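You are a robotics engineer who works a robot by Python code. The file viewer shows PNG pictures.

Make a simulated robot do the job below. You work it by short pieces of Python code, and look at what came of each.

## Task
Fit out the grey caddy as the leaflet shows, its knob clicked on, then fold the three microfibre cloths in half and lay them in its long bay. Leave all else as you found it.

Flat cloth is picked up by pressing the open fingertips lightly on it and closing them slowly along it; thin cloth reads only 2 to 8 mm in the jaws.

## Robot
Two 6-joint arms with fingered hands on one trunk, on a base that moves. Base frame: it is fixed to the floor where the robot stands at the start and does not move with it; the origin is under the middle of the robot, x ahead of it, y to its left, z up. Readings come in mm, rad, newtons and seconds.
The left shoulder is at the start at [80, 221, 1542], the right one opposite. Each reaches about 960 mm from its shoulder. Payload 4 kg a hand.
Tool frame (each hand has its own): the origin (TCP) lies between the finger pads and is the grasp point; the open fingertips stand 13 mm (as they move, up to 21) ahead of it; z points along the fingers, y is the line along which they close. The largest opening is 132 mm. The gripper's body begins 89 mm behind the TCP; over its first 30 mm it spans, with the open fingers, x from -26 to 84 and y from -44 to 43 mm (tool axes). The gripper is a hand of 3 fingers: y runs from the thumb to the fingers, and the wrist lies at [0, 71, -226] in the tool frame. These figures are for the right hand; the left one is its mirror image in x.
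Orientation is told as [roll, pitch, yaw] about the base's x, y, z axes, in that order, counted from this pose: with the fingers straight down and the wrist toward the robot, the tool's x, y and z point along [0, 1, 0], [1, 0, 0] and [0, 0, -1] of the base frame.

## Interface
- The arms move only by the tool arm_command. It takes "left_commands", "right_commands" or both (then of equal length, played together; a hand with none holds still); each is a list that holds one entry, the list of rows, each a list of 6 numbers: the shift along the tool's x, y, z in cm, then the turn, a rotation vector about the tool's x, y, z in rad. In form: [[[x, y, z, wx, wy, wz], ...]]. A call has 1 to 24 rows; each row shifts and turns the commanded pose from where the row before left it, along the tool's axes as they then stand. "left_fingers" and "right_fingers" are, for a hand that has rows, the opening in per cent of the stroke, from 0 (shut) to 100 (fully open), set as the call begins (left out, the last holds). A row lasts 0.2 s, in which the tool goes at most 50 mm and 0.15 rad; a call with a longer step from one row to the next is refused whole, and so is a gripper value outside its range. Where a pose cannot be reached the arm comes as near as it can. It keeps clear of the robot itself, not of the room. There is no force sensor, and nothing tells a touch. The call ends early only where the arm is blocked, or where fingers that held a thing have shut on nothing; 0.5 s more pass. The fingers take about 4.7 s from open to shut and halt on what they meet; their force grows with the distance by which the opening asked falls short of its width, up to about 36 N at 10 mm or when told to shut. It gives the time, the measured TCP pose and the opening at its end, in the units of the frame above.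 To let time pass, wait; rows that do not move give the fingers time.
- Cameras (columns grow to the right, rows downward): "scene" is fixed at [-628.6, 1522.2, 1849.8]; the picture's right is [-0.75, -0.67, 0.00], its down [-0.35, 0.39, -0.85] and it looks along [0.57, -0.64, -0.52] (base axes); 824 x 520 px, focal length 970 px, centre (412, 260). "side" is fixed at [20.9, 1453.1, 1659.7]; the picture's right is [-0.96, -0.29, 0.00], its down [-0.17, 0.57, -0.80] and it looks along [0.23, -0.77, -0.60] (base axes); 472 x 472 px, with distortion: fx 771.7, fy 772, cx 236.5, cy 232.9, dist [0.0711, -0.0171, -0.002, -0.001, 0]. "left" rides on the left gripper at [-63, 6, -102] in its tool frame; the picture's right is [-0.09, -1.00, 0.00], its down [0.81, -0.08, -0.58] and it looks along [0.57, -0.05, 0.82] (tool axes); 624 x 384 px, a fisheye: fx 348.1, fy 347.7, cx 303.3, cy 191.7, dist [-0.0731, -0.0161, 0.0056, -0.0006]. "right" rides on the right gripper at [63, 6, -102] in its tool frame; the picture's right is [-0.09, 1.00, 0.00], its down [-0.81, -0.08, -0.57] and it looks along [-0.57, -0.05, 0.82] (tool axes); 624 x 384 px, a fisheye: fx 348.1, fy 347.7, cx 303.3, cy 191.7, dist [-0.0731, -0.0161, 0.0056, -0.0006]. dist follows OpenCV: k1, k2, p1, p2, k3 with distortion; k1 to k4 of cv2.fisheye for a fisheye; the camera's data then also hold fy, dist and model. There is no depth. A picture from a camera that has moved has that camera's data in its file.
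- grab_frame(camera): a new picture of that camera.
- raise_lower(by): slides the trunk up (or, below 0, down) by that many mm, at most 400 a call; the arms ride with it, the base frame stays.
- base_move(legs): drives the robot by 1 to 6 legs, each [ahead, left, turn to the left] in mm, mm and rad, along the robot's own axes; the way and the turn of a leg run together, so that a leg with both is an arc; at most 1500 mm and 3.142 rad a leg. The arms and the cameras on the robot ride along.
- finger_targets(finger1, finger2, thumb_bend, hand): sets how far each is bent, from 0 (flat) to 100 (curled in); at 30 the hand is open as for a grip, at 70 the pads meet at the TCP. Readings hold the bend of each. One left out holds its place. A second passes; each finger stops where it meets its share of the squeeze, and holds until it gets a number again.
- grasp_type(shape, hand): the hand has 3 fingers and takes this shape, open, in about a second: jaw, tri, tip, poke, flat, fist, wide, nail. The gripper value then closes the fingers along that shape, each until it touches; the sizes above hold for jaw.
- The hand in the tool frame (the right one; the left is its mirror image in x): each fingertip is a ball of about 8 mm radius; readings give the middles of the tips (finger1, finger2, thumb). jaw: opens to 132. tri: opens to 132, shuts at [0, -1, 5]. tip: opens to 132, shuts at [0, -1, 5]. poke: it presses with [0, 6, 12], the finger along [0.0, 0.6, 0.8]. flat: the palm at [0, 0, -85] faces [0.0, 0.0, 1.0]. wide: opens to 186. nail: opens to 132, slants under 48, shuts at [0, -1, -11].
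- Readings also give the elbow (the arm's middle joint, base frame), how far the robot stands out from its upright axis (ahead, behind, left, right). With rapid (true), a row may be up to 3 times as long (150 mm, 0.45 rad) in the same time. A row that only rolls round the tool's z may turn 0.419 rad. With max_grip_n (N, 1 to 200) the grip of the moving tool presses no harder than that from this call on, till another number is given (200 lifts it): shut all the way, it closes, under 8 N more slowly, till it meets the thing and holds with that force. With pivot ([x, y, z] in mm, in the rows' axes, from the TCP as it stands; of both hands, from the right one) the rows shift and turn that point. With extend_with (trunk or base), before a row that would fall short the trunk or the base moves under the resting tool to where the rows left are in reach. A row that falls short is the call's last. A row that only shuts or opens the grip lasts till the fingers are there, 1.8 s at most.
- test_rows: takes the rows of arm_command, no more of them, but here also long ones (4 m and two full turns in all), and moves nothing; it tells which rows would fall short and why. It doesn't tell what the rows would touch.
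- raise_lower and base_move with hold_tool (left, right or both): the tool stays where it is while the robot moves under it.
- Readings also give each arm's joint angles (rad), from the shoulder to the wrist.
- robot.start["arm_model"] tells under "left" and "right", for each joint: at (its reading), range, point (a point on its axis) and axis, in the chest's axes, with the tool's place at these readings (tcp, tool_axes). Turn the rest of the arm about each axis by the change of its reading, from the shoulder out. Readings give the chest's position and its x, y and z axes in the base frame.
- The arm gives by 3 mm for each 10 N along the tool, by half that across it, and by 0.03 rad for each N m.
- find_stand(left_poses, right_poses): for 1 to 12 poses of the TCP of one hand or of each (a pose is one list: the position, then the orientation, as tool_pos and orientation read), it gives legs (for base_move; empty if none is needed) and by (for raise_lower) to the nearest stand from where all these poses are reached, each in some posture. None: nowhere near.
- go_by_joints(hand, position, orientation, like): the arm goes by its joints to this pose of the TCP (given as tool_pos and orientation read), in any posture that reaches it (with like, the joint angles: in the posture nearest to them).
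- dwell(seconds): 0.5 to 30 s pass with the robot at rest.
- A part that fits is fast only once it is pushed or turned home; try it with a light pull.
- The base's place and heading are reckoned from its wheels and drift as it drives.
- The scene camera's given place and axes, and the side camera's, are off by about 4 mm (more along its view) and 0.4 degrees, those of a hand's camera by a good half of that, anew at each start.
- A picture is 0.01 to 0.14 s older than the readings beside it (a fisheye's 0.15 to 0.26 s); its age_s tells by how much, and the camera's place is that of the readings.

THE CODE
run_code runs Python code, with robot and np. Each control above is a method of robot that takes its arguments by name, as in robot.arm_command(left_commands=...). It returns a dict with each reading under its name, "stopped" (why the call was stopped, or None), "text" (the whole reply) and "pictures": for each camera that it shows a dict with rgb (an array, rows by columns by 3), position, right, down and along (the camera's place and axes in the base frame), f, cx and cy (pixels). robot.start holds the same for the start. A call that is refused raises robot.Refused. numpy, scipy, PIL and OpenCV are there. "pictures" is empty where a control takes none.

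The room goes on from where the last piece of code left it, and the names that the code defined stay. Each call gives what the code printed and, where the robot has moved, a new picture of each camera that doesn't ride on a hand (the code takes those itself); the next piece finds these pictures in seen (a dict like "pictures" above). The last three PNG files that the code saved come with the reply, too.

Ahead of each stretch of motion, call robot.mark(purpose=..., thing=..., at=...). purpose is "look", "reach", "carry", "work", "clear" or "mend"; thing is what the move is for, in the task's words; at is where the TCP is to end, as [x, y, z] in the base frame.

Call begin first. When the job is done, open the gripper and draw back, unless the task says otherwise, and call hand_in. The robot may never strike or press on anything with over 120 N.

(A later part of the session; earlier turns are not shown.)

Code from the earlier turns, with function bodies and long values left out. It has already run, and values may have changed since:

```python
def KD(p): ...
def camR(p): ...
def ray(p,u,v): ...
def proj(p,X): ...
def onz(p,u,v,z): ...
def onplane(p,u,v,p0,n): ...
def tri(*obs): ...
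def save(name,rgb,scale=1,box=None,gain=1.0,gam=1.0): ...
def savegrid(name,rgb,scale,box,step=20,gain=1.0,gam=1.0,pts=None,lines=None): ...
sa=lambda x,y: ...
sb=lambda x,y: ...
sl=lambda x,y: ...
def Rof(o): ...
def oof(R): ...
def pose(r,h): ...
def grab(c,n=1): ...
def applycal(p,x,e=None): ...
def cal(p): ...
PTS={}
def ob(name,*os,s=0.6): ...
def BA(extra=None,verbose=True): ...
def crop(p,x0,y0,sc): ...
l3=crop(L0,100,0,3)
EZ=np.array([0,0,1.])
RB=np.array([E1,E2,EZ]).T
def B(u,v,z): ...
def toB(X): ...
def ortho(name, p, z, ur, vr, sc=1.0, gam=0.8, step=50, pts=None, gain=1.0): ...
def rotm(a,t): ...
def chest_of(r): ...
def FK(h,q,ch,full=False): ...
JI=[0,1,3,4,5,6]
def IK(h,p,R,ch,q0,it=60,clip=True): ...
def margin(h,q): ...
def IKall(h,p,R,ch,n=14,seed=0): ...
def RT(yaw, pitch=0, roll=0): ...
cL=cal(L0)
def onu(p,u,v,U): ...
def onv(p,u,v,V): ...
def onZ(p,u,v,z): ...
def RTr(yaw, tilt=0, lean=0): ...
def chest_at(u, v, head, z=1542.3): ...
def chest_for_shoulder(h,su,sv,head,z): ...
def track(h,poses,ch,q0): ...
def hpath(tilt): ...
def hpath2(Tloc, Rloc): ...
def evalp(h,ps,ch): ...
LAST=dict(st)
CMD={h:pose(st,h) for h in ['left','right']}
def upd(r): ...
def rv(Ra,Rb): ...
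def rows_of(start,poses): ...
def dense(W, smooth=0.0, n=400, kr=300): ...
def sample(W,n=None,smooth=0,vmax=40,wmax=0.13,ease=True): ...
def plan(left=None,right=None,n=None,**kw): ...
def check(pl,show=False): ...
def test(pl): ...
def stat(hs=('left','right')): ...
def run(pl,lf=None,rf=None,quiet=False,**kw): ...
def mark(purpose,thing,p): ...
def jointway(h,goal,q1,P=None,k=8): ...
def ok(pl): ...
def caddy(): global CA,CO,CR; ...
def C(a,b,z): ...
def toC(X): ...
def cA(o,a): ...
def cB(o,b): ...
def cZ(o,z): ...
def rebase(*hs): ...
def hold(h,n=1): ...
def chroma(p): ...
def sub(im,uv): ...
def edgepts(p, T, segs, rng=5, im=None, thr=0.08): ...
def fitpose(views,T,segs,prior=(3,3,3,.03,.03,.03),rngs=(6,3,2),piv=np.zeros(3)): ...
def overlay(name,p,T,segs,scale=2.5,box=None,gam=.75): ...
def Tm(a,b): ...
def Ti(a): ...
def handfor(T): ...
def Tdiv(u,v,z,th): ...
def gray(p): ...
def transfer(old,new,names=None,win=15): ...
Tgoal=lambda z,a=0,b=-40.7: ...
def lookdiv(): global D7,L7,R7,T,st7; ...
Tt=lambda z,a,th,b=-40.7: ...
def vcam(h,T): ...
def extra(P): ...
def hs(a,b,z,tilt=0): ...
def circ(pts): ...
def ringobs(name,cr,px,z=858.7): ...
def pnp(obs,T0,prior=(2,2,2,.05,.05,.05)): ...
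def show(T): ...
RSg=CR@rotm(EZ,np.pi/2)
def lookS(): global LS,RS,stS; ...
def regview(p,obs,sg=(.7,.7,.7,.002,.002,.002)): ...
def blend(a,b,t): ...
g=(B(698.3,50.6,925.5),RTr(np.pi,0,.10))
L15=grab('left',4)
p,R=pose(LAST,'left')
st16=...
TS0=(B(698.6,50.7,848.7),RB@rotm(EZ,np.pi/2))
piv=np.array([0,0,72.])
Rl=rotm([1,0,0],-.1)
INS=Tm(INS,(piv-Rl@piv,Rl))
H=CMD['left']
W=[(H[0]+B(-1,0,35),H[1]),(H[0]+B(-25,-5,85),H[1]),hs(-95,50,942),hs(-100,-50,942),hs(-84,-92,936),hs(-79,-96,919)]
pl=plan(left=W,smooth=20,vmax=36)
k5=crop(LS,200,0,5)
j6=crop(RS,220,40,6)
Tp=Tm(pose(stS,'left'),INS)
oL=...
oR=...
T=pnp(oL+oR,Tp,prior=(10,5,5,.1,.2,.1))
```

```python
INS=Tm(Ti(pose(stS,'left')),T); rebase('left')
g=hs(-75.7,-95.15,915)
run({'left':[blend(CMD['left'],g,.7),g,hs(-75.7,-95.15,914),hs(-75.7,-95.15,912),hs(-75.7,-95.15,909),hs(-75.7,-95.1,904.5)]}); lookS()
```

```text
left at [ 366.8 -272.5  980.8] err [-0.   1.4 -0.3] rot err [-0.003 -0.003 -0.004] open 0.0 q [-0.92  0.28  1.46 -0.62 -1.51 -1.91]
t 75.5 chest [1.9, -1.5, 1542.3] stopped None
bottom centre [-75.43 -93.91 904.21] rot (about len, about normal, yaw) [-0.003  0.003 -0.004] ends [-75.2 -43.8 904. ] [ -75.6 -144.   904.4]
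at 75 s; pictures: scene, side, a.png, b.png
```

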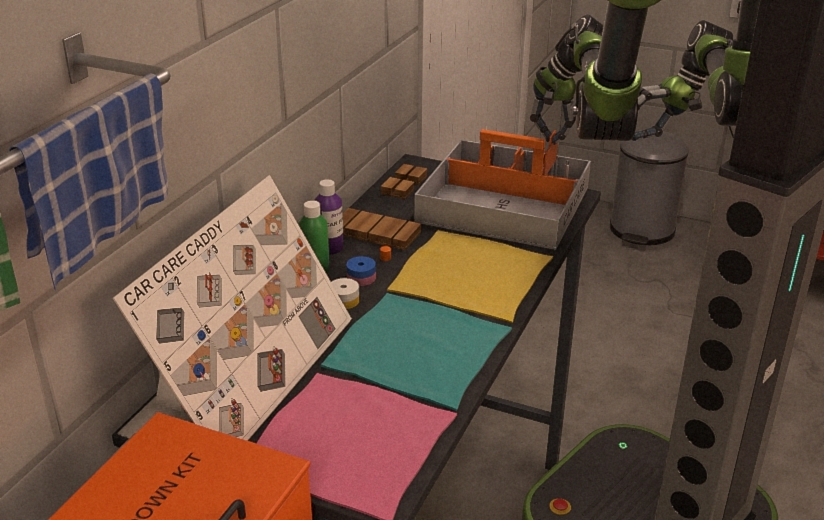

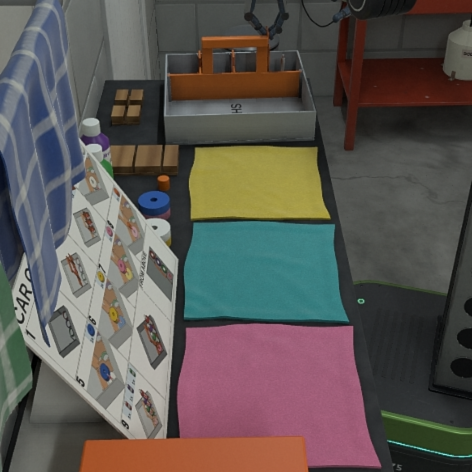

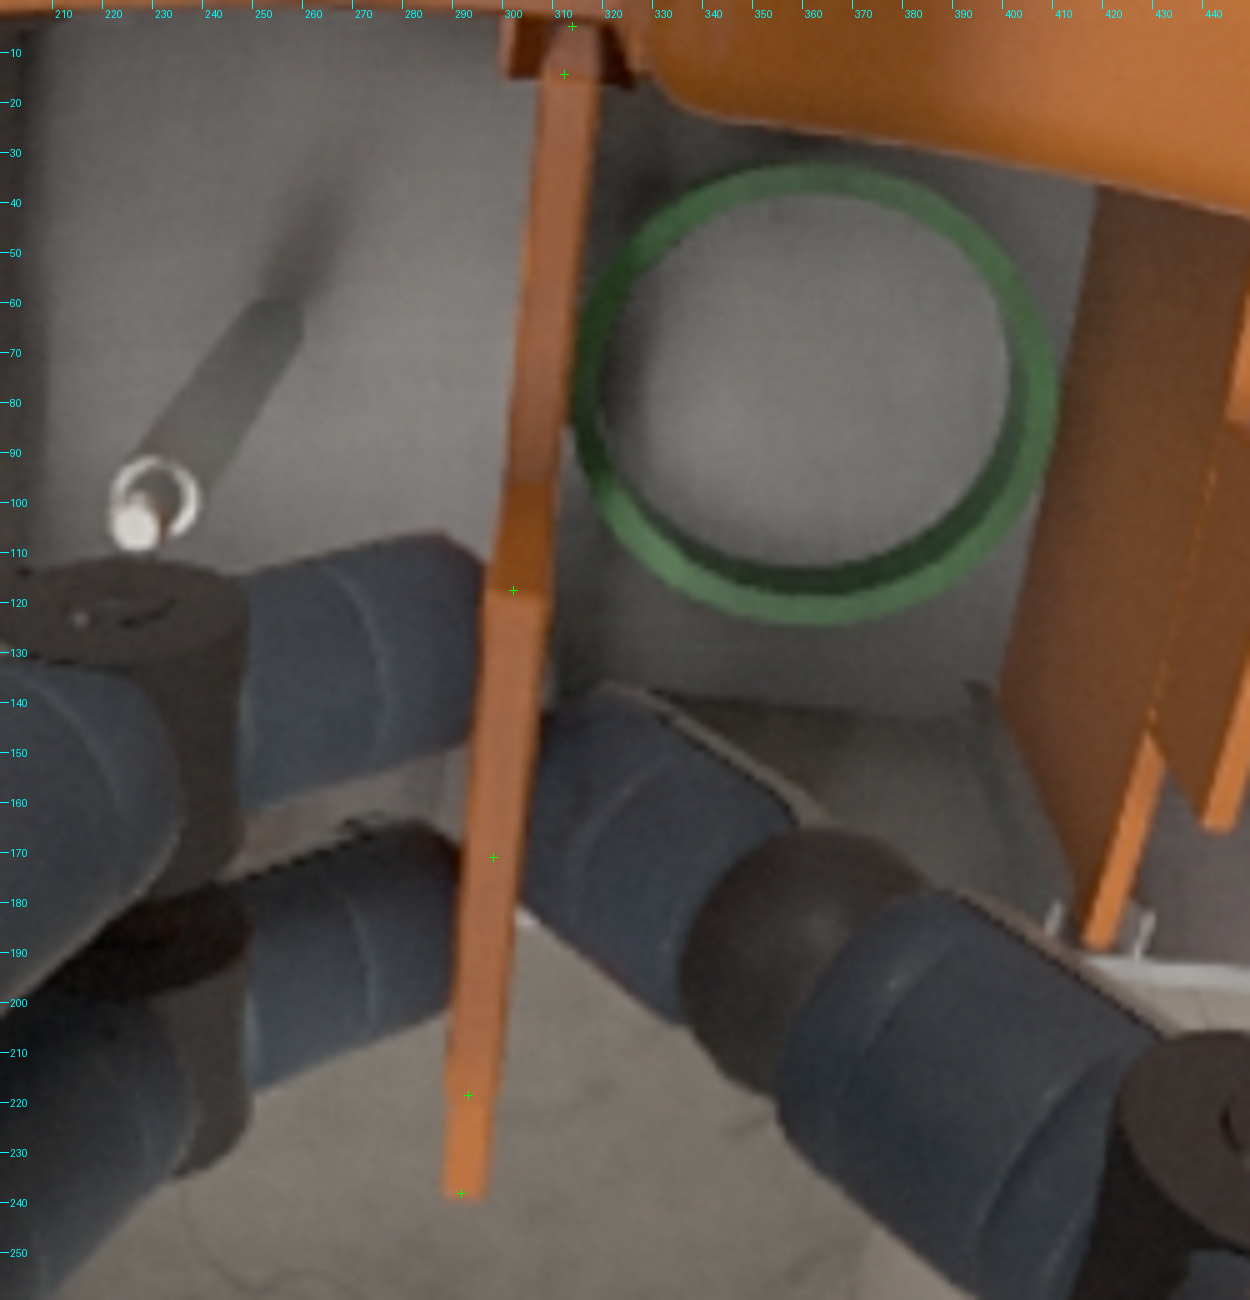

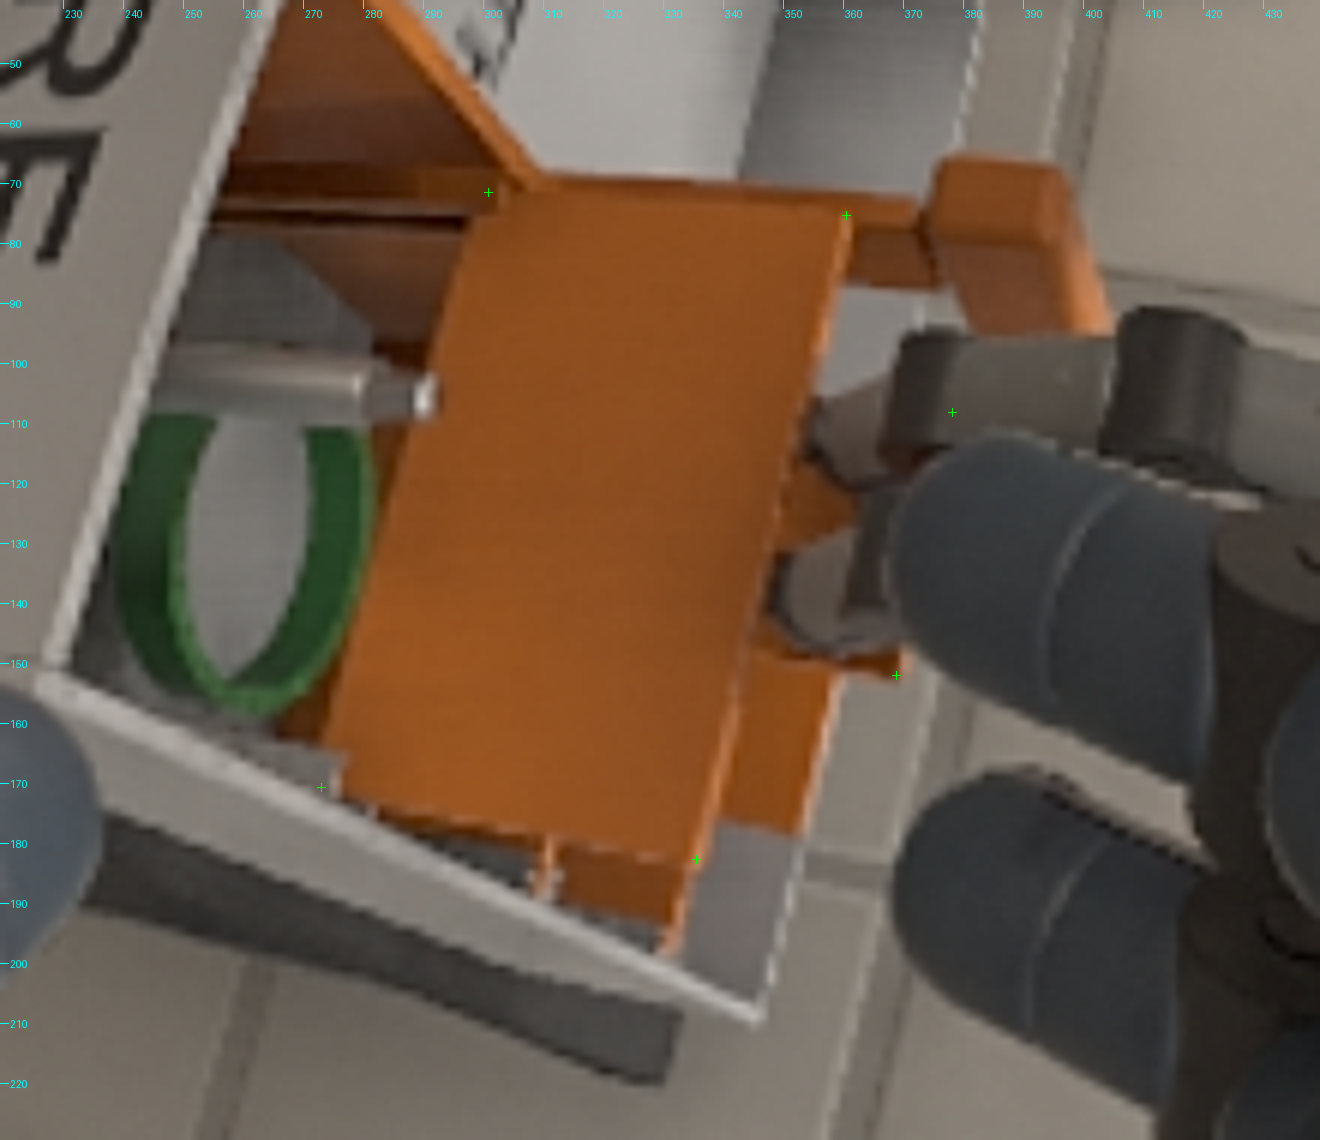

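```python
INS=Tm(Ti(pose(stS,'left')),(C(-75.6,-94.3,904.2),RSg)); rebase('left')
run({'left':[hs(-75.7,-94.6,z) for z in [898,887,874,862,854,849]]})
mark('clear','third short divider',CMD['left'][0]+[0,0,90]); run(hold('left'),lf=16)
Lb=grab('left',4)
H=CMD['left']; YP=np.pi+.47
g=(B(590.8,306.8,915),RT(YP))
W=[(H[0]+CR@np.array([-4,0,60.]),H[1]),(C(-95,-50,1020),RT(np.pi+.02)),(B(500,200,1000),RT(np.pi+.38)),(B(580,295,960),g[1]),g]
pl=plan(left=W,smooth=30,vmax=46); check(pl,True)
for y in (2.15,2.25,2.35): print(y,IK('left',C(-113.8,-94.7,930),RT(y),chest_of(LAST),LAST['left_joint angles'],clip=False)[0][JI].round(2))
if ok(pl):
    mark('reach','white pad',B(590.8,306.8,872)); 
    run({'left':pl['left'][:2]},quiet=True); run({'left':pl['left'][2:]},lf=58)
    L17=grab('left',8); st17=dict(LAST); R17=grab('right',4)
    savegrid('a.png',Lb['rgb'],2,(0,0,624,384),gam=.75); savegrid('b.png',L17['rgb'],2.5,(0,0,624,384),gam=.75,pts=proj(cal(L17),np.array([PTS[k] for k in ['white','blue','knob','gcap','pcap']])))
```

```text
left at [ 366.7 -273.3  926.5] err [ 0.  -0.5  0.9] rot err [-0. -0. -0.] open 0.0 q [-0.92  0.28  1.29 -0.64 -1.38 -1.82]
t 77.1 chest [1.9, -1.5, 1542.3] stopped None
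left at [ 366.5 -273.1  925.8] err [-0.2 -0.2  0.2] rot err [-0. -0. -0.] open 21.0 q [-0.92  0.28  1.29 -0.64 -1.38 -1.82]
t 78.3 chest [1.8, -1.5, 1542.3] stopped None
left rows 18 margin 0.16 max dq 0.19 end q [ 0.55  0.04  1.56 -0.19 -0.92 -2.84] wrist max u 527
    [ 365. -273.  950.] [-0.92  0.28  1.36 -0.63 -1.43 -1.86]
    [ 359. -264.  992.] [-0.92  0.25  1.52 -0.63 -1.54 -1.93]
    [ 348. -229. 1017.] [-0.94  0.16  1.71 -0.66 -1.62 -1.98]
    [ 360. -187. 1018.] [-0.88  0.07  1.82 -0.66 -1.62 -2.01]
    [ 375. -145. 1016.] [-0.8  -0.01  1.9  -0.65 -1.6  -2.05]
    [ 390. -103. 1014.] [-0.71 -0.08  1.97 -0.63 -1.57 -2.09]
    [ 405.  -61. 1012.] [-0.61 -0.14  2.03 -0.61 -1.53 -2.14]
    [ 421.  -19. 1010.] [-0.49 -0.2   2.08 -0.57 -1.48 -2.2 ]
    [ 436.   23. 1008.] [-0.35 -0.24  2.11 -0.53 -1.41 -2.28]
    [ 451.   65. 1006.] [-0.2  -0.27  2.13 -0.49 -1.35 -2.37]
    [ 466.  107. 1004.] [-0.05 -0.28  2.13 -0.43 -1.3  -2.47]
    [ 481.  149. 1002.] [ 0.11 -0.27  2.11 -0.36 -1.25 -2.58]
    [ 497.  190. 1000.] [ 0.25 -0.24  2.08 -0.3  -1.21 -2.69]
    [522. 226. 989.] [ 0.36 -0.17  1.99 -0.25 -1.17 -2.76]
    [549. 258. 976.] [ 0.45 -0.1   1.88 -0.22 -1.12 -2.81]
    [576. 290. 960.] [ 0.52 -0.01  1.75 -0.2  -1.06 -2.84]
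    [587. 302. 932.] [ 0.54  0.02  1.63 -0.19 -0.97 -2.84]
    [591. 307. 915.] [ 0.55  0.04  1.56 -0.19 -0.92 -2.84]
2.15 [-0.9   0.12  1.51 -0.18 -0.95 -2.86]
2.25 [-0.92  0.12  1.5  -0.27 -0.97 -2.72]
2.35 [-0.93  0.13  1.49 -0.34 -1.01 -2.59]
left at [590.  307.4 914.8] err [-0.8  0.6 -0.2] rot err [ 0.002  0.001 -0.001] open 76.2 q [ 0.56  0.03  1.57 -0.19 -0.92 -2.85]
t 83.7 chest [1.9, 0.5, 1542.3] stopped None
at 84 s; pictures: scene, side, a.png, b.png
```

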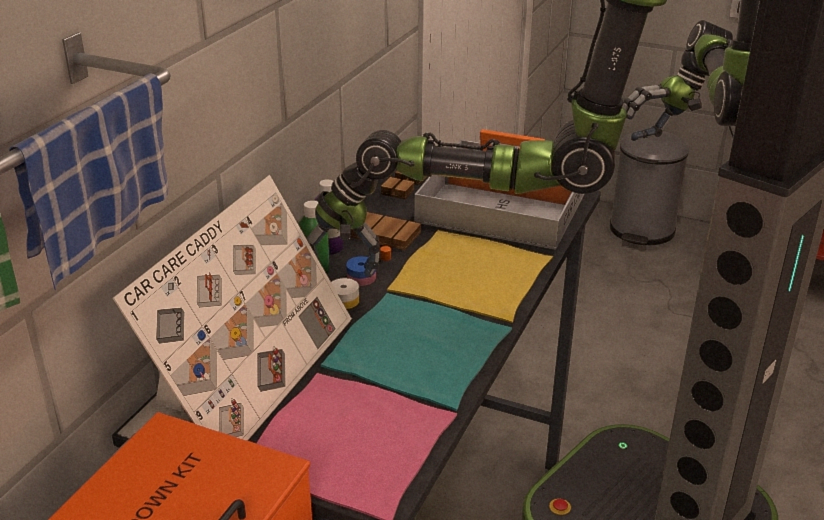

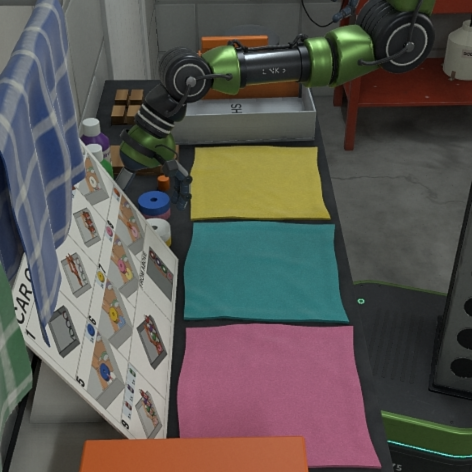

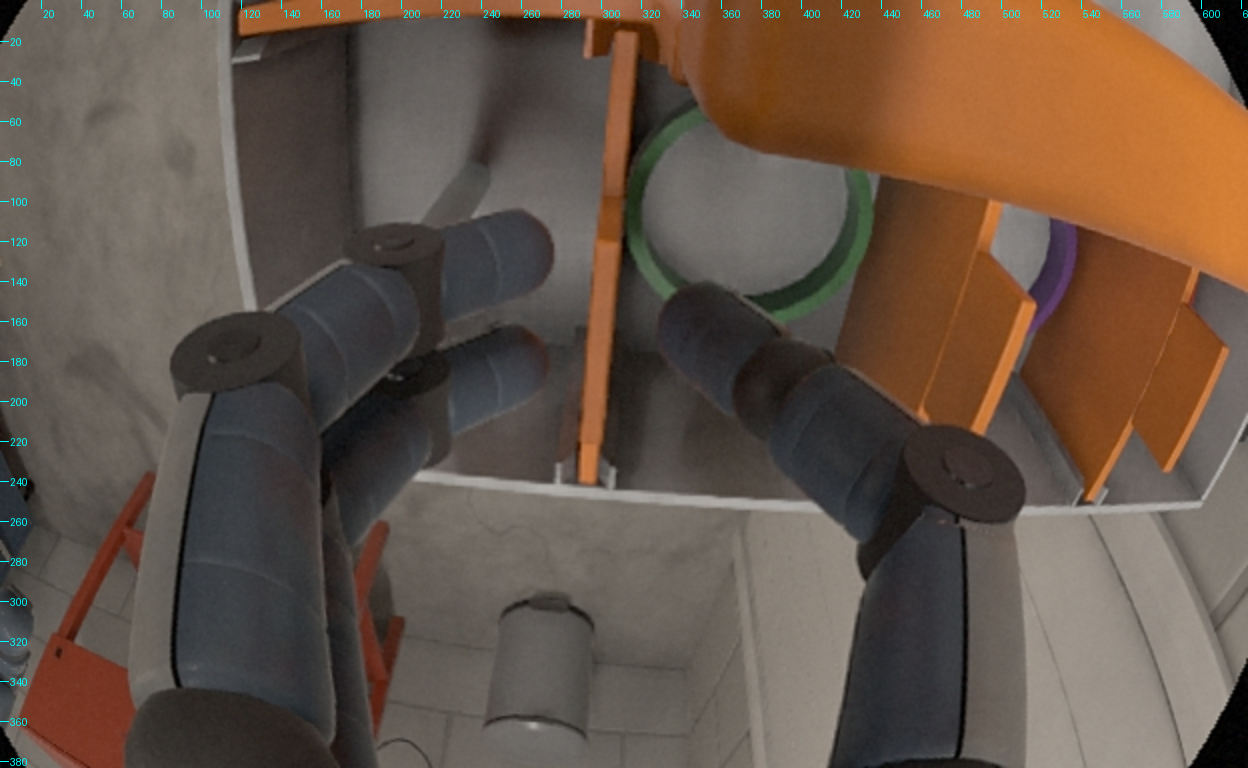

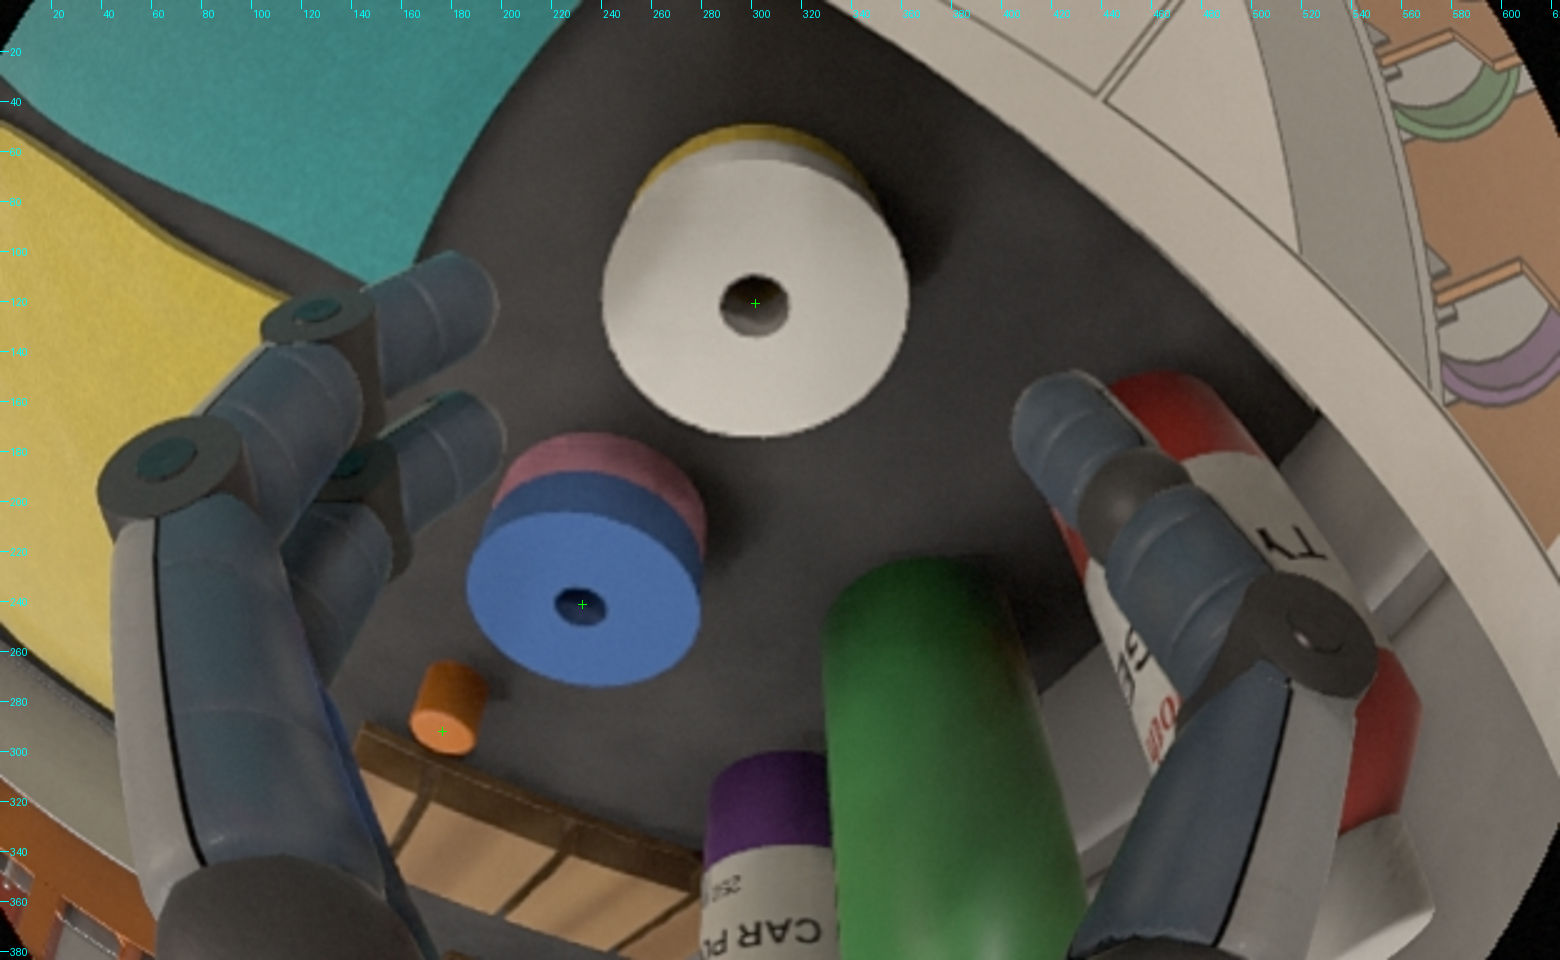

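```python
w=crop(L17,0,0,2.5); c=cal(L17)
def circle_on(cr,px,z):
    cc,r=circ([onz(cal(cr(0,0)[0]),*cr(*q)[1:],z) for q in px]); return toB([cc[0],cc[1],z]).round(1),round(r,1)
print('white',circle_on(w,[(601,300),(755,158),(910,300),(755,437)],872.8),'hole',circle_on(w,[(720,305),(755,273),(790,305),(755,337)],872.8))
print('blue',circle_on(w,[(466,590),(570,512),(700,605),(595,687)],872.8),circle_on(w,[(555,605),(580,587),(607,608),(582,627)],872.8))
print('pink bottom',circle_on(w,[(508,468),(590,432),(690,478)],843.5),'yellow bottom',circle_on(w,[(655,165),(752,124),(850,168)],843.5))
print('knob',circle_on(w,[(409,728),(440,708),(476,735),(447,756)],862))
print('red base',circle_on(w,[(1112,387),(1160,372),(1205,386)],843),'green base',circle_on(w,[(826,610),(915,556),(995,590)],843),'purple base',circle_on(w,[(709,795),(745,760),(800,751)],843))
print('stand',[onZ(*l3(*q),846) for q in [(510,1018),(850,1107),(505,1095)]],'leaf edge',onZ(*w(822,2),846))
print('leaf edge by v',[onv(*w(*q),357) for q in [(1000,120),(1320,410),(1555,760)]])
print('red cap',toB(tri((c,)+w(1435,905)[1:],(cL,)+l3(275,1150)[1:])[0]))
```

```text
white (array([591.1, 306.1, 872.8]), np.float64(28.2)) hole (array([591. , 306.2, 872.8]), np.float64(6.4))
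blue (array([596.3, 220.7, 872.8]), np.float64(28.2)) (array([596.3, 220.9, 872.8]), np.float64(6.4))
pink bottom (array([596. , 222.5, 843.5]), np.float64(28.4)) yellow bottom (array([589.4, 307. , 843.5]), np.float64(26.9))
knob (array([584.1, 133.9, 862. ]), np.float64(12.2))
red base (array([705.4, 316.6, 843. ]), np.float64(25.4)) green base (array([687.3, 236.7, 843. ]), np.float64(25.9)) purple base (array([707.9, 144.3, 843. ]), np.float64(29.9))
stand [array([706.3, 361.5, 846. ]), array([548.5, 355.3, 846. ]), array([735. , 442.8, 846. ])] leaf edge [572.5 359.7 846. ]
leaf edge by v [array([-682.4,  357. , 4688.9]), array([  91.4,  357. , 1455.2]), array([ 251. ,  357. , 1087.5])]
red cap [728.369 324.871 977.4  ]
at 84 s; pictures: none, as the robot has not moved
```

```python
YP=np.pi+.44
g=(B(591.0,306.2,872.3),RT(YP))
pl=plan(left=[g],vmax=16); check(pl)
run(pl,lf=53)
La=grab('left',4)
run(hold('left'),lf=0,max_grip_n=8); print(LAST['left_fingertips'])
Lb=grab('left',4); stb=dict(LAST)
savegrid('a.png',La['rgb'],2,(0,0,624,384),gam=.75); savegrid('b.png',Lb['rgb'],2,(0,0,624,384),gam=.75)
```

```text
left rows 4 margin 0.15 max dq 0.05 end q [ 0.55  0.05  1.42 -0.19 -0.79 -2.85] wrist max u 527
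left at [589.4 306.4 871.9] err [-1.6  0.2 -0.4] rot err [0.001 0.004 0.001] open 69.5 q [ 0.56  0.04  1.43 -0.18 -0.8  -2.86]
t 85.1 chest [1.8, 0.5, 1542.3] stopped None
left at [590.1 306.3 871.9] err [-0.9  0.1 -0.4] rot err [0.001 0.004 0.001] open 47.0 q [ 0.56  0.04  1.43 -0.19 -0.8  -2.86]
t 86.6 chest [1.9, 0.6, 1542.3] stopped None
[[-11.8, 31.5, 5.2], [11.4, 31.9, 3.5], [-0.2, -31.9, 3.5]]
at 87 s; pictures: scene, side, a.png, b.png
```

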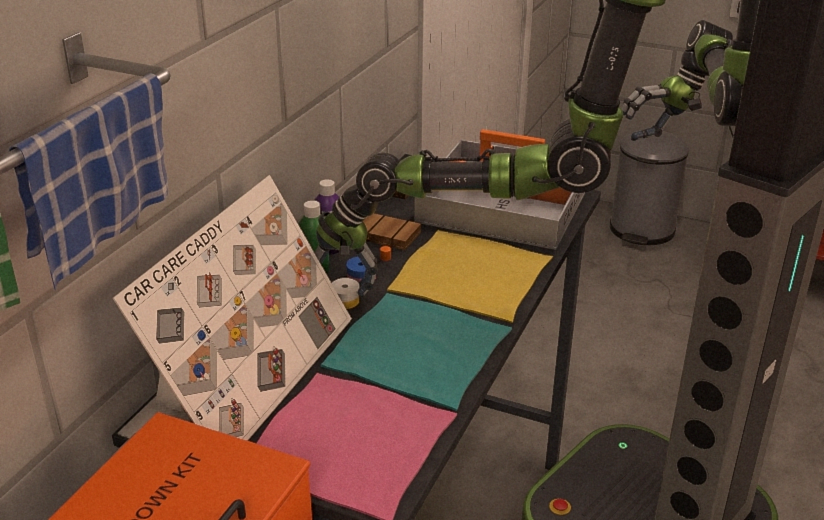

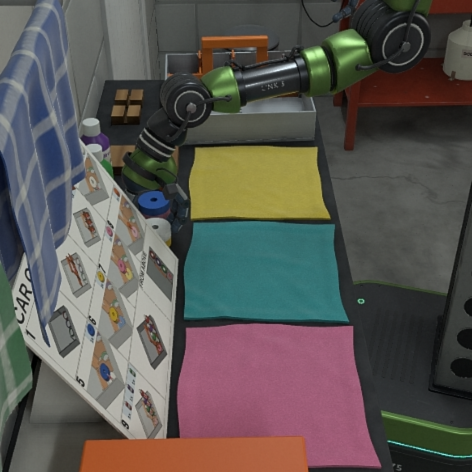

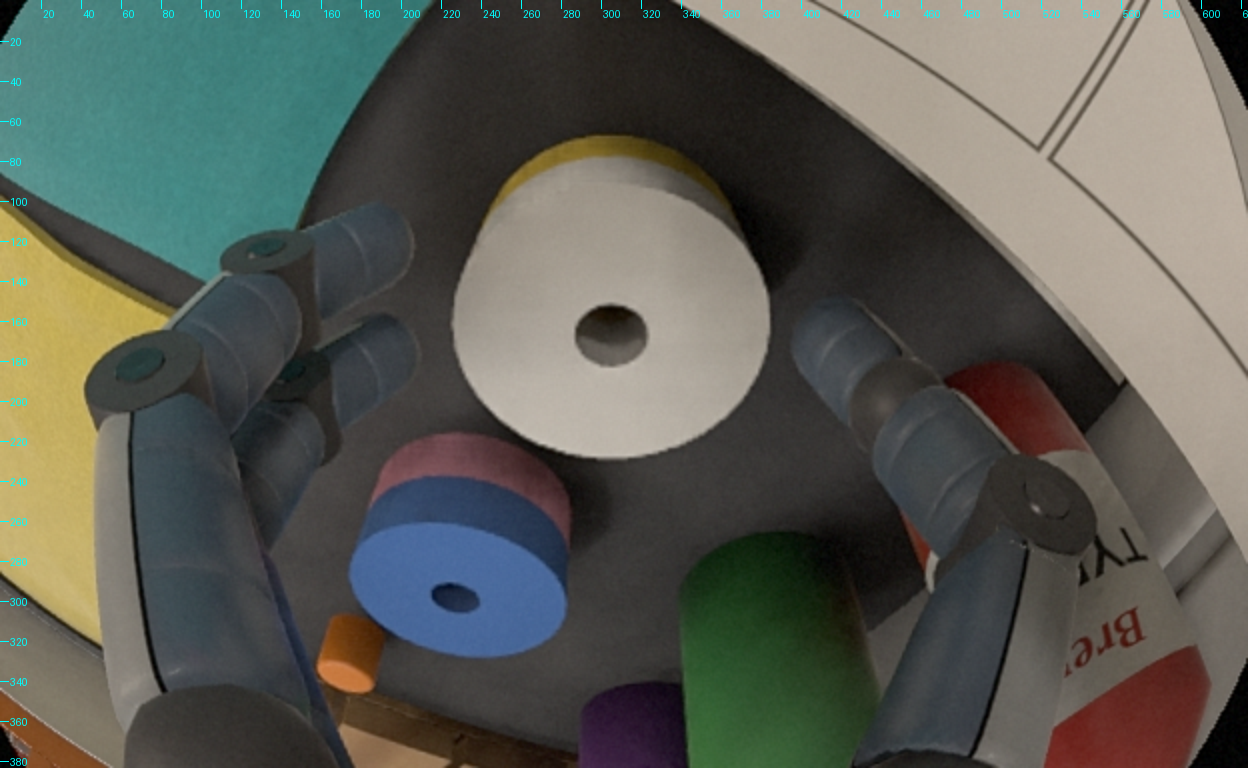

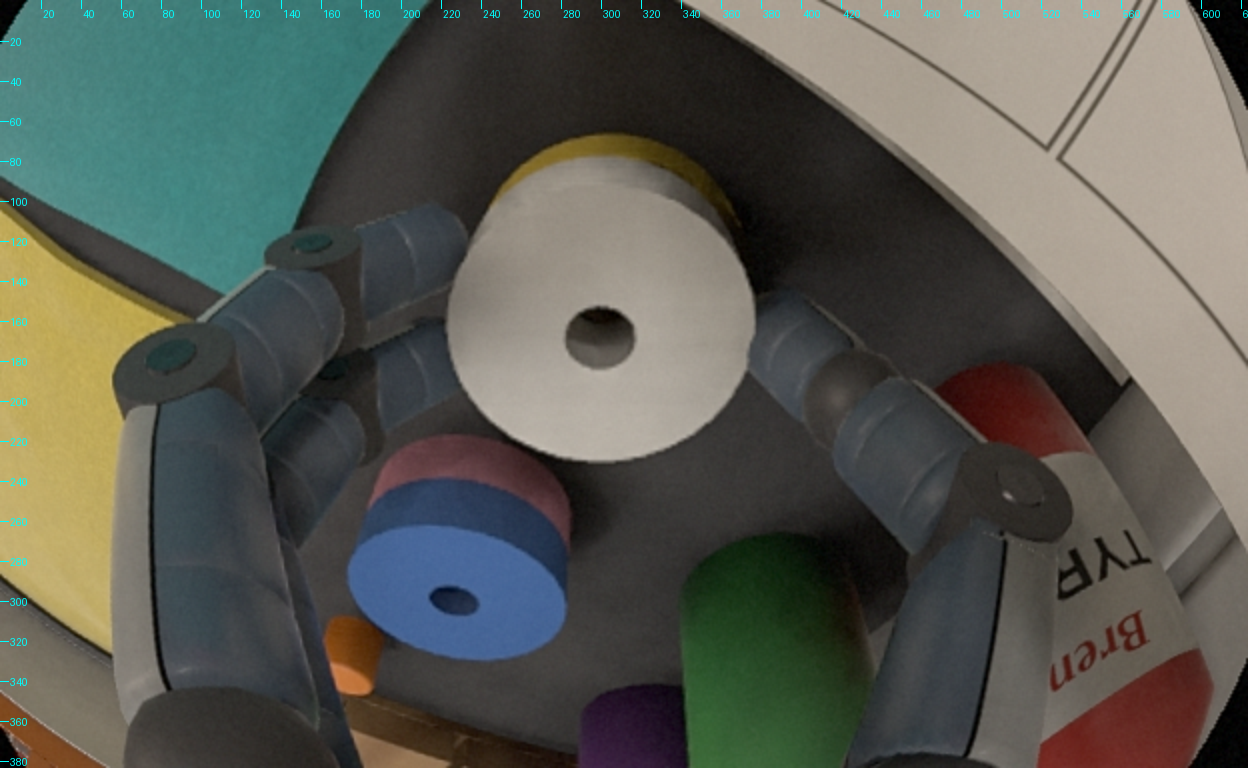

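```python
SP=np.array([-113.8,-94.8]); YS=2.27
def hole_px(p,guess,rad=26):
    # centre of the pad's hole: fit a circle to the edge of the pad's top colour, in the picture
    im=np.asarray(p['rgb'],np.float32); u,v=guess; pts=[]
    for t in np.arange(0,2*np.pi,np.pi/18):
        s=np.arange(6,rad,.25); uv=np.c_[u+s*np.cos(t),v+s*np.sin(t)*.92]
        g=np.stack([sub(im[...,k].copy(),uv) for k in range(3)],1); d=np.linalg.norm(g-g[-4:].mean(0),axis=1)
        i=np.where(d>0.5*d[:int(len(d)*.5)].max()*.8)[0]
        if len(i): pts.append(uv[i[-1]])
    return np.array(pts)
def pad_inhand(p,H,guess=(300,168),zt=-0.5):
    pts=hole_px(p,guess); c=cal(p)
    X=np.array([(onplane(c,u,v,H[0]+H[1][:,2]*zt,H[1][:,2])-H[0])@H[1] for u,v in pts])
    for k in range(3):
        cc,r=circ(X); e=np.abs(np.linalg.norm(X[:,:2]-cc,axis=1)-r); X=X[e<max(.3,np.percentile(e,80))]
    print('hole in tool',cc.round(2),'r %.2f'%r,len(X)); return np.array([cc[0],cc[1],zt])
hin=pad_inhand(Lb,pose(stb,'left'),zt=-0.9)
def hp(z,hin,da=0,db=0):
    R=RT(YS); return (C(SP[0]+da,SP[1]+db,z+15)-R@hin,R)     # z: underside of the pad
H=CMD['left']
W=[(H[0]+B(-4,-3,45),H[1]),(B(520,215,975),RT(np.pi+.3)),(B(340,-110,990),RT(2.62)),(C(-128,-60,985),RT(2.33)),hp(934,hin)]
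pl=plan(left=W,smooth=35,vmax=44); check(pl,True)
if ok(pl):
    mark('carry','white pad',hp(913,hin)[0]); run(pl)
    LS=grab('left',6); RS=grab('right',6); stS=dict(LAST)
    savegrid('a.png',LS['rgb'],2.5,(0,0,624,384),gam=.75); savegrid('b.png',RS['rgb'],7,(220,30,400,190),gam=.75,step=10)
    hin=pad_inhand(LS,pose(stS,'left'),zt=-0.9)
```

```text
hole in tool [0.57 0.37] r 6.20 36
left rows 18 margin 0.13 max dq 0.16 end q [-0.92  0.12  1.55 -0.27 -1.03 -2.71] wrist max u 525
    [589. 304. 896.] [ 0.55  0.03  1.51 -0.18 -0.86 -2.86]
    [574. 285. 929.] [ 0.51 -0.03  1.67 -0.17 -0.97 -2.88]
    [550. 255. 949.] [ 0.45 -0.1   1.81 -0.18 -1.03 -2.87]
    [527. 224. 968.] [ 0.37 -0.17  1.93 -0.19 -1.09 -2.85]
    [505. 189. 976.] [ 0.27 -0.23  2.01 -0.2  -1.11 -2.84]
    [484. 151. 978.] [ 0.16 -0.28  2.06 -0.22 -1.11 -2.81]
    [464. 113. 980.] [ 0.03 -0.32  2.09 -0.24 -1.11 -2.77]
    [443.  76. 981.] [-0.12 -0.34  2.11 -0.27 -1.12 -2.72]
    [422.  38. 983.] [-0.26 -0.35  2.12 -0.3  -1.14 -2.67]
    [401.   0. 985.] [-0.41 -0.34  2.12 -0.33 -1.16 -2.62]
    [380. -37. 987.] [-0.55 -0.32  2.11 -0.36 -1.19 -2.58]
    [359. -75. 988.] [-0.67 -0.28  2.08 -0.37 -1.21 -2.56]
    [ 340. -114.  990.] [-0.78 -0.22  2.04 -0.38 -1.23 -2.55]
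    [ 330. -156.  988.] [-0.85 -0.14  1.96 -0.36 -1.22 -2.58]
    [ 321. -198.  987.] [-0.9  -0.05  1.87 -0.34 -1.2  -2.62]
    [ 315. -239.  981.] [-0.94  0.04  1.75 -0.31 -1.16 -2.66]
    [ 323. -263.  960.] [-0.93  0.09  1.62 -0.28 -1.08 -2.69]
    [ 328. -274.  948.] [-0.92  0.12  1.55 -0.27 -1.03 -2.71]
left at [ 327.4 -275.   948. ] err [-0.7 -1.  -0.1] rot err [0.004 0.006 0.   ] open 43.5 q [-0.92  0.12  1.56 -0.27 -1.04 -2.71]
t 90.9 chest [1.6, -1.3, 1542.3] stopped None
hole in tool [0.5  1.17] r 6.02 18
at 91 s; pictures: scene, side, a.png, b.png
```

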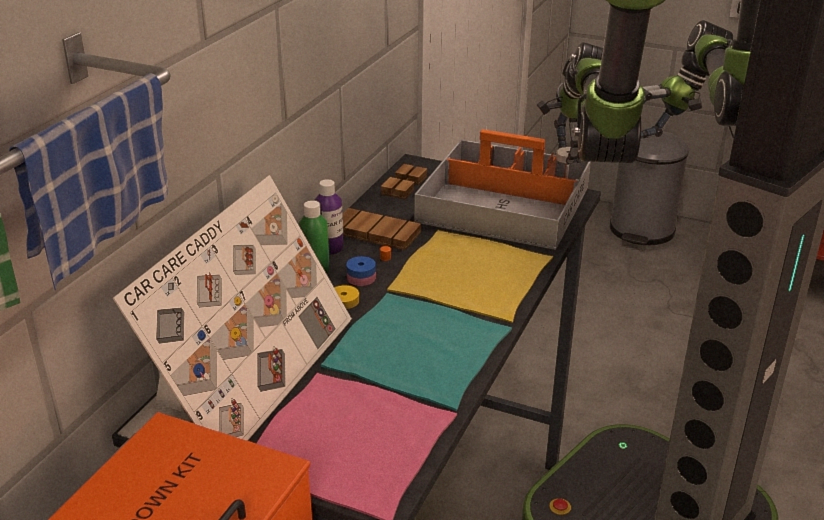

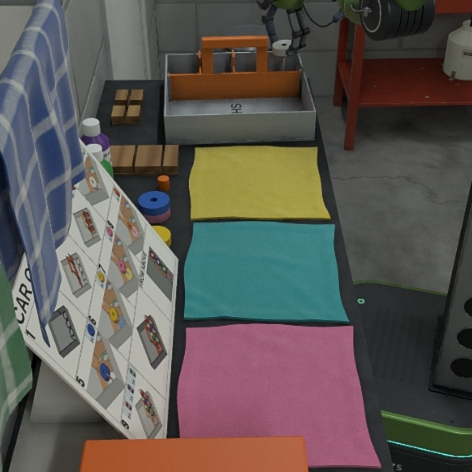

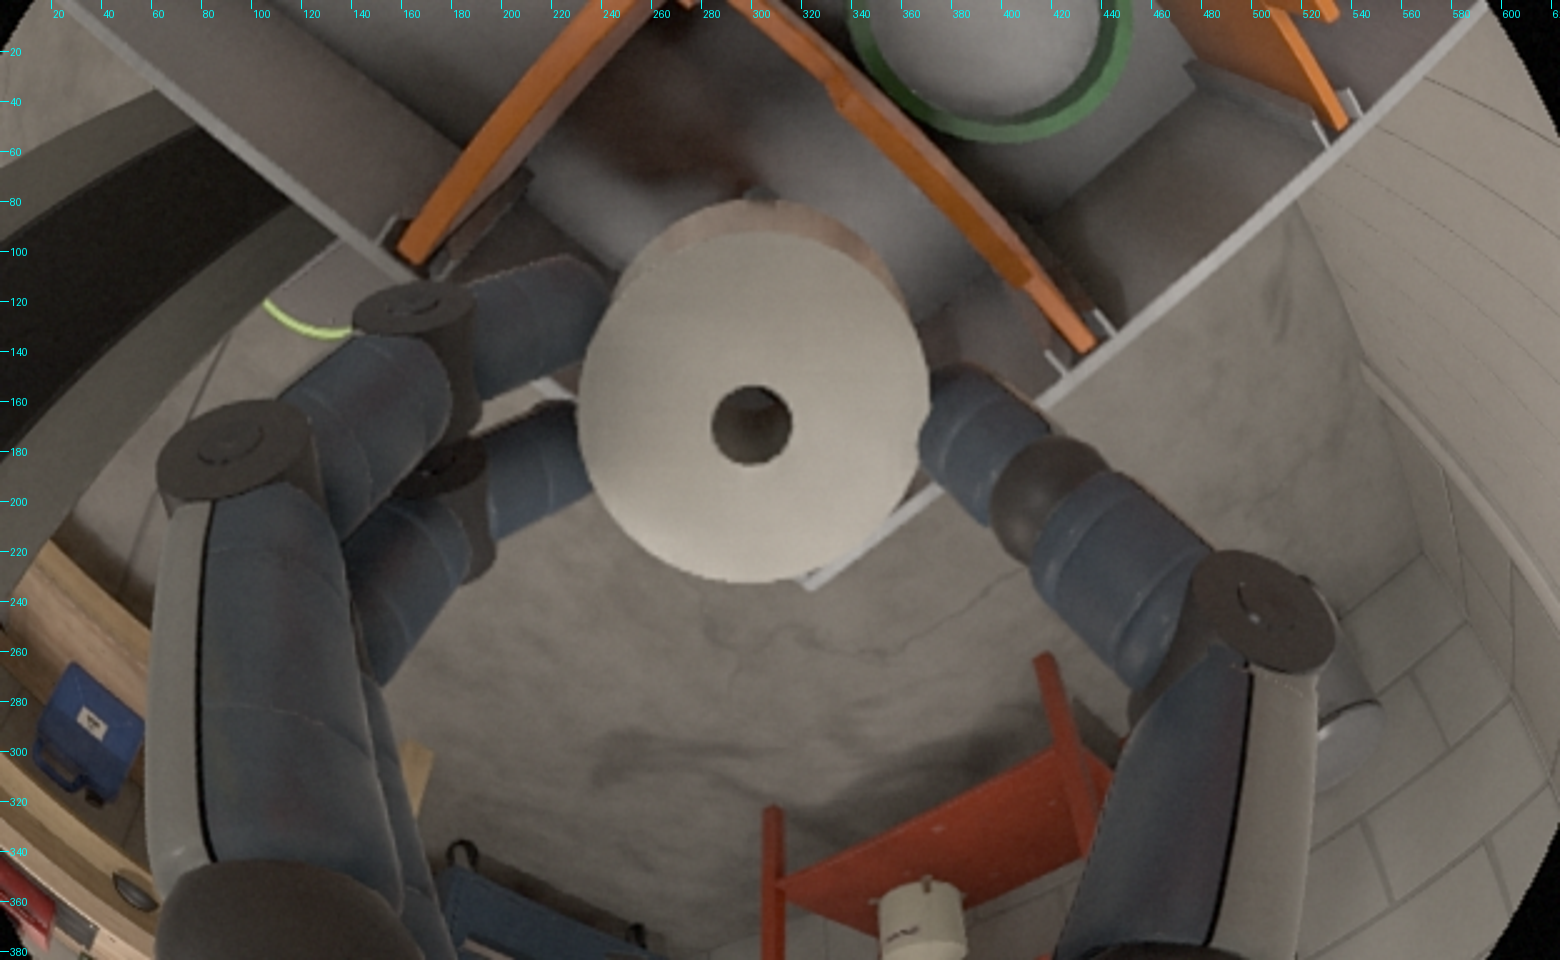

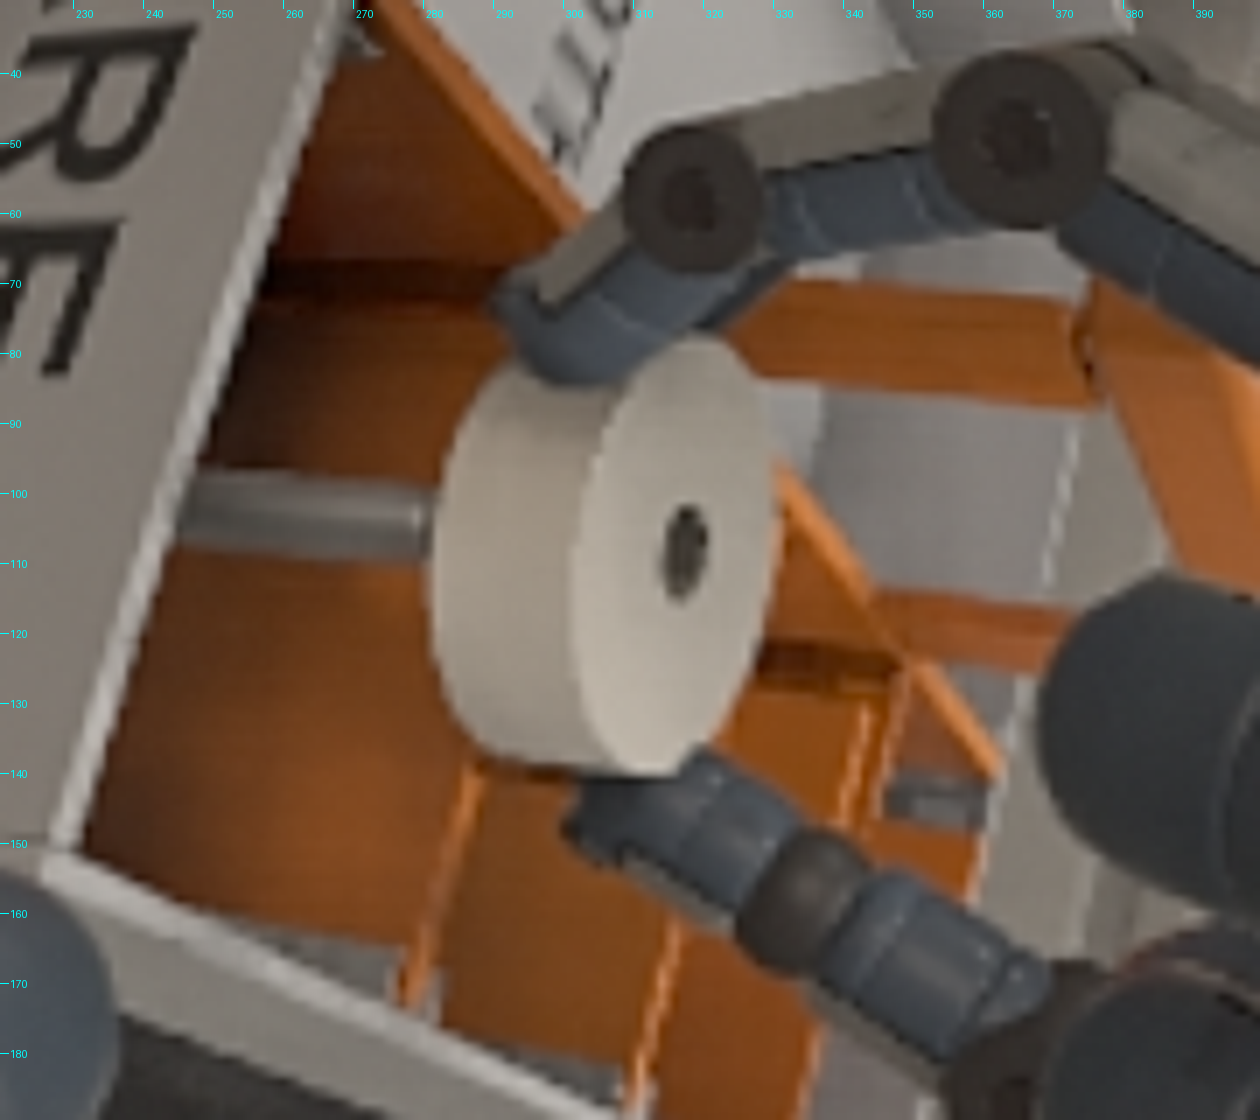

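```python
RS['e']=np.array([.45,-.35,.28,0,.0005,0])
X,e=tri((cal(LS),300.4,169.6),(cal(RS),)+crop(RS,220,30,7)(685,552)[1:]); print(toC(X),e, 'spindle in R',cA(crop(RS,220,30,7)(400,522),-113.8))
Hm=pose(stS,'left'); hin=(X-Hm[0])@Hm[1]; print(hin, LAST['left_fingertips'])
```

```text
[-114.192  -94.56   950.2  ] [0.1, 0.1] spindle in R [-113.8  -94.2  913.5]
[-0.48   1.136 -2.193] [[-11.8, 28.8, 4.9], [12.9, 28.6, 4.9], [-0.8, -30.3, 3.5]]
at 91 s; pictures: none, as the robot has not moved
```

```python
H=CMD['left']; d=CR@np.array([.5,.3,0])
run({'left':[(H[0]+d-[0,0,z],H[1]) for z in (3,8,13,17,20.5)]})
Ra=grab('right',3); La=grab('left',3)
mark('clear','white pad',CMD['left'][0]+[0,0,50]); run(hold('left'),lf=53)
Lb=grab('left',4); Rb=grab('right',3)
savegrid('a.png',np.hstack([Ra['rgb'][30:190,200:400],Rb['rgb'][30:190,200:400]]),4,(0,0,400,160),gam=.75); savegrid('b.png',Lb['rgb'],2,(0,0,624,384),gam=.75)
for dl,t in [(.38,0),(.38,-.1),(.45,-.1),(.55,-.1)]: print(dl,t,IK('left',B(589.4,307,858),RTr(np.pi+dl,t),chest_of(LAST),[0.55,0.05,0,1.42,-.19,-.79,-2.85],clip=False)[0][JI].round(2))
```

```text
left at [ 327.7 -275.2  927. ] err [-1.  -1.6 -0.6] rot err [0.001 0.005 0.   ] open 43.5 q [-0.92  0.12  1.5  -0.28 -0.98 -2.69]
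t 92.5 chest [1.7, -1.3, 1542.3] stopped None
left at [ 328.2 -273.4  927.5] err [-0.4  0.2 -0.1] rot err [0.001 0.005 0.   ] open 68.5 q [-0.92  0.12  1.5  -0.28 -0.98 -2.69]
t 94.7 chest [1.7, -1.3, 1542.3] stopped None
0.38 0 [ 0.57  0.06  1.37 -0.13 -0.74 -2.95]
0.38 -0.1 [ 0.51  0.07  1.35 -0.29 -0.76 -2.85]
0.45 -0.1 [ 0.5   0.08  1.34 -0.35 -0.78 -2.74]
0.55 -0.1 [ 0.49  0.09  1.33 -0.44 -0.83 -2.59]
at 95 s; pictures: scene, side, a.png, b.png
```

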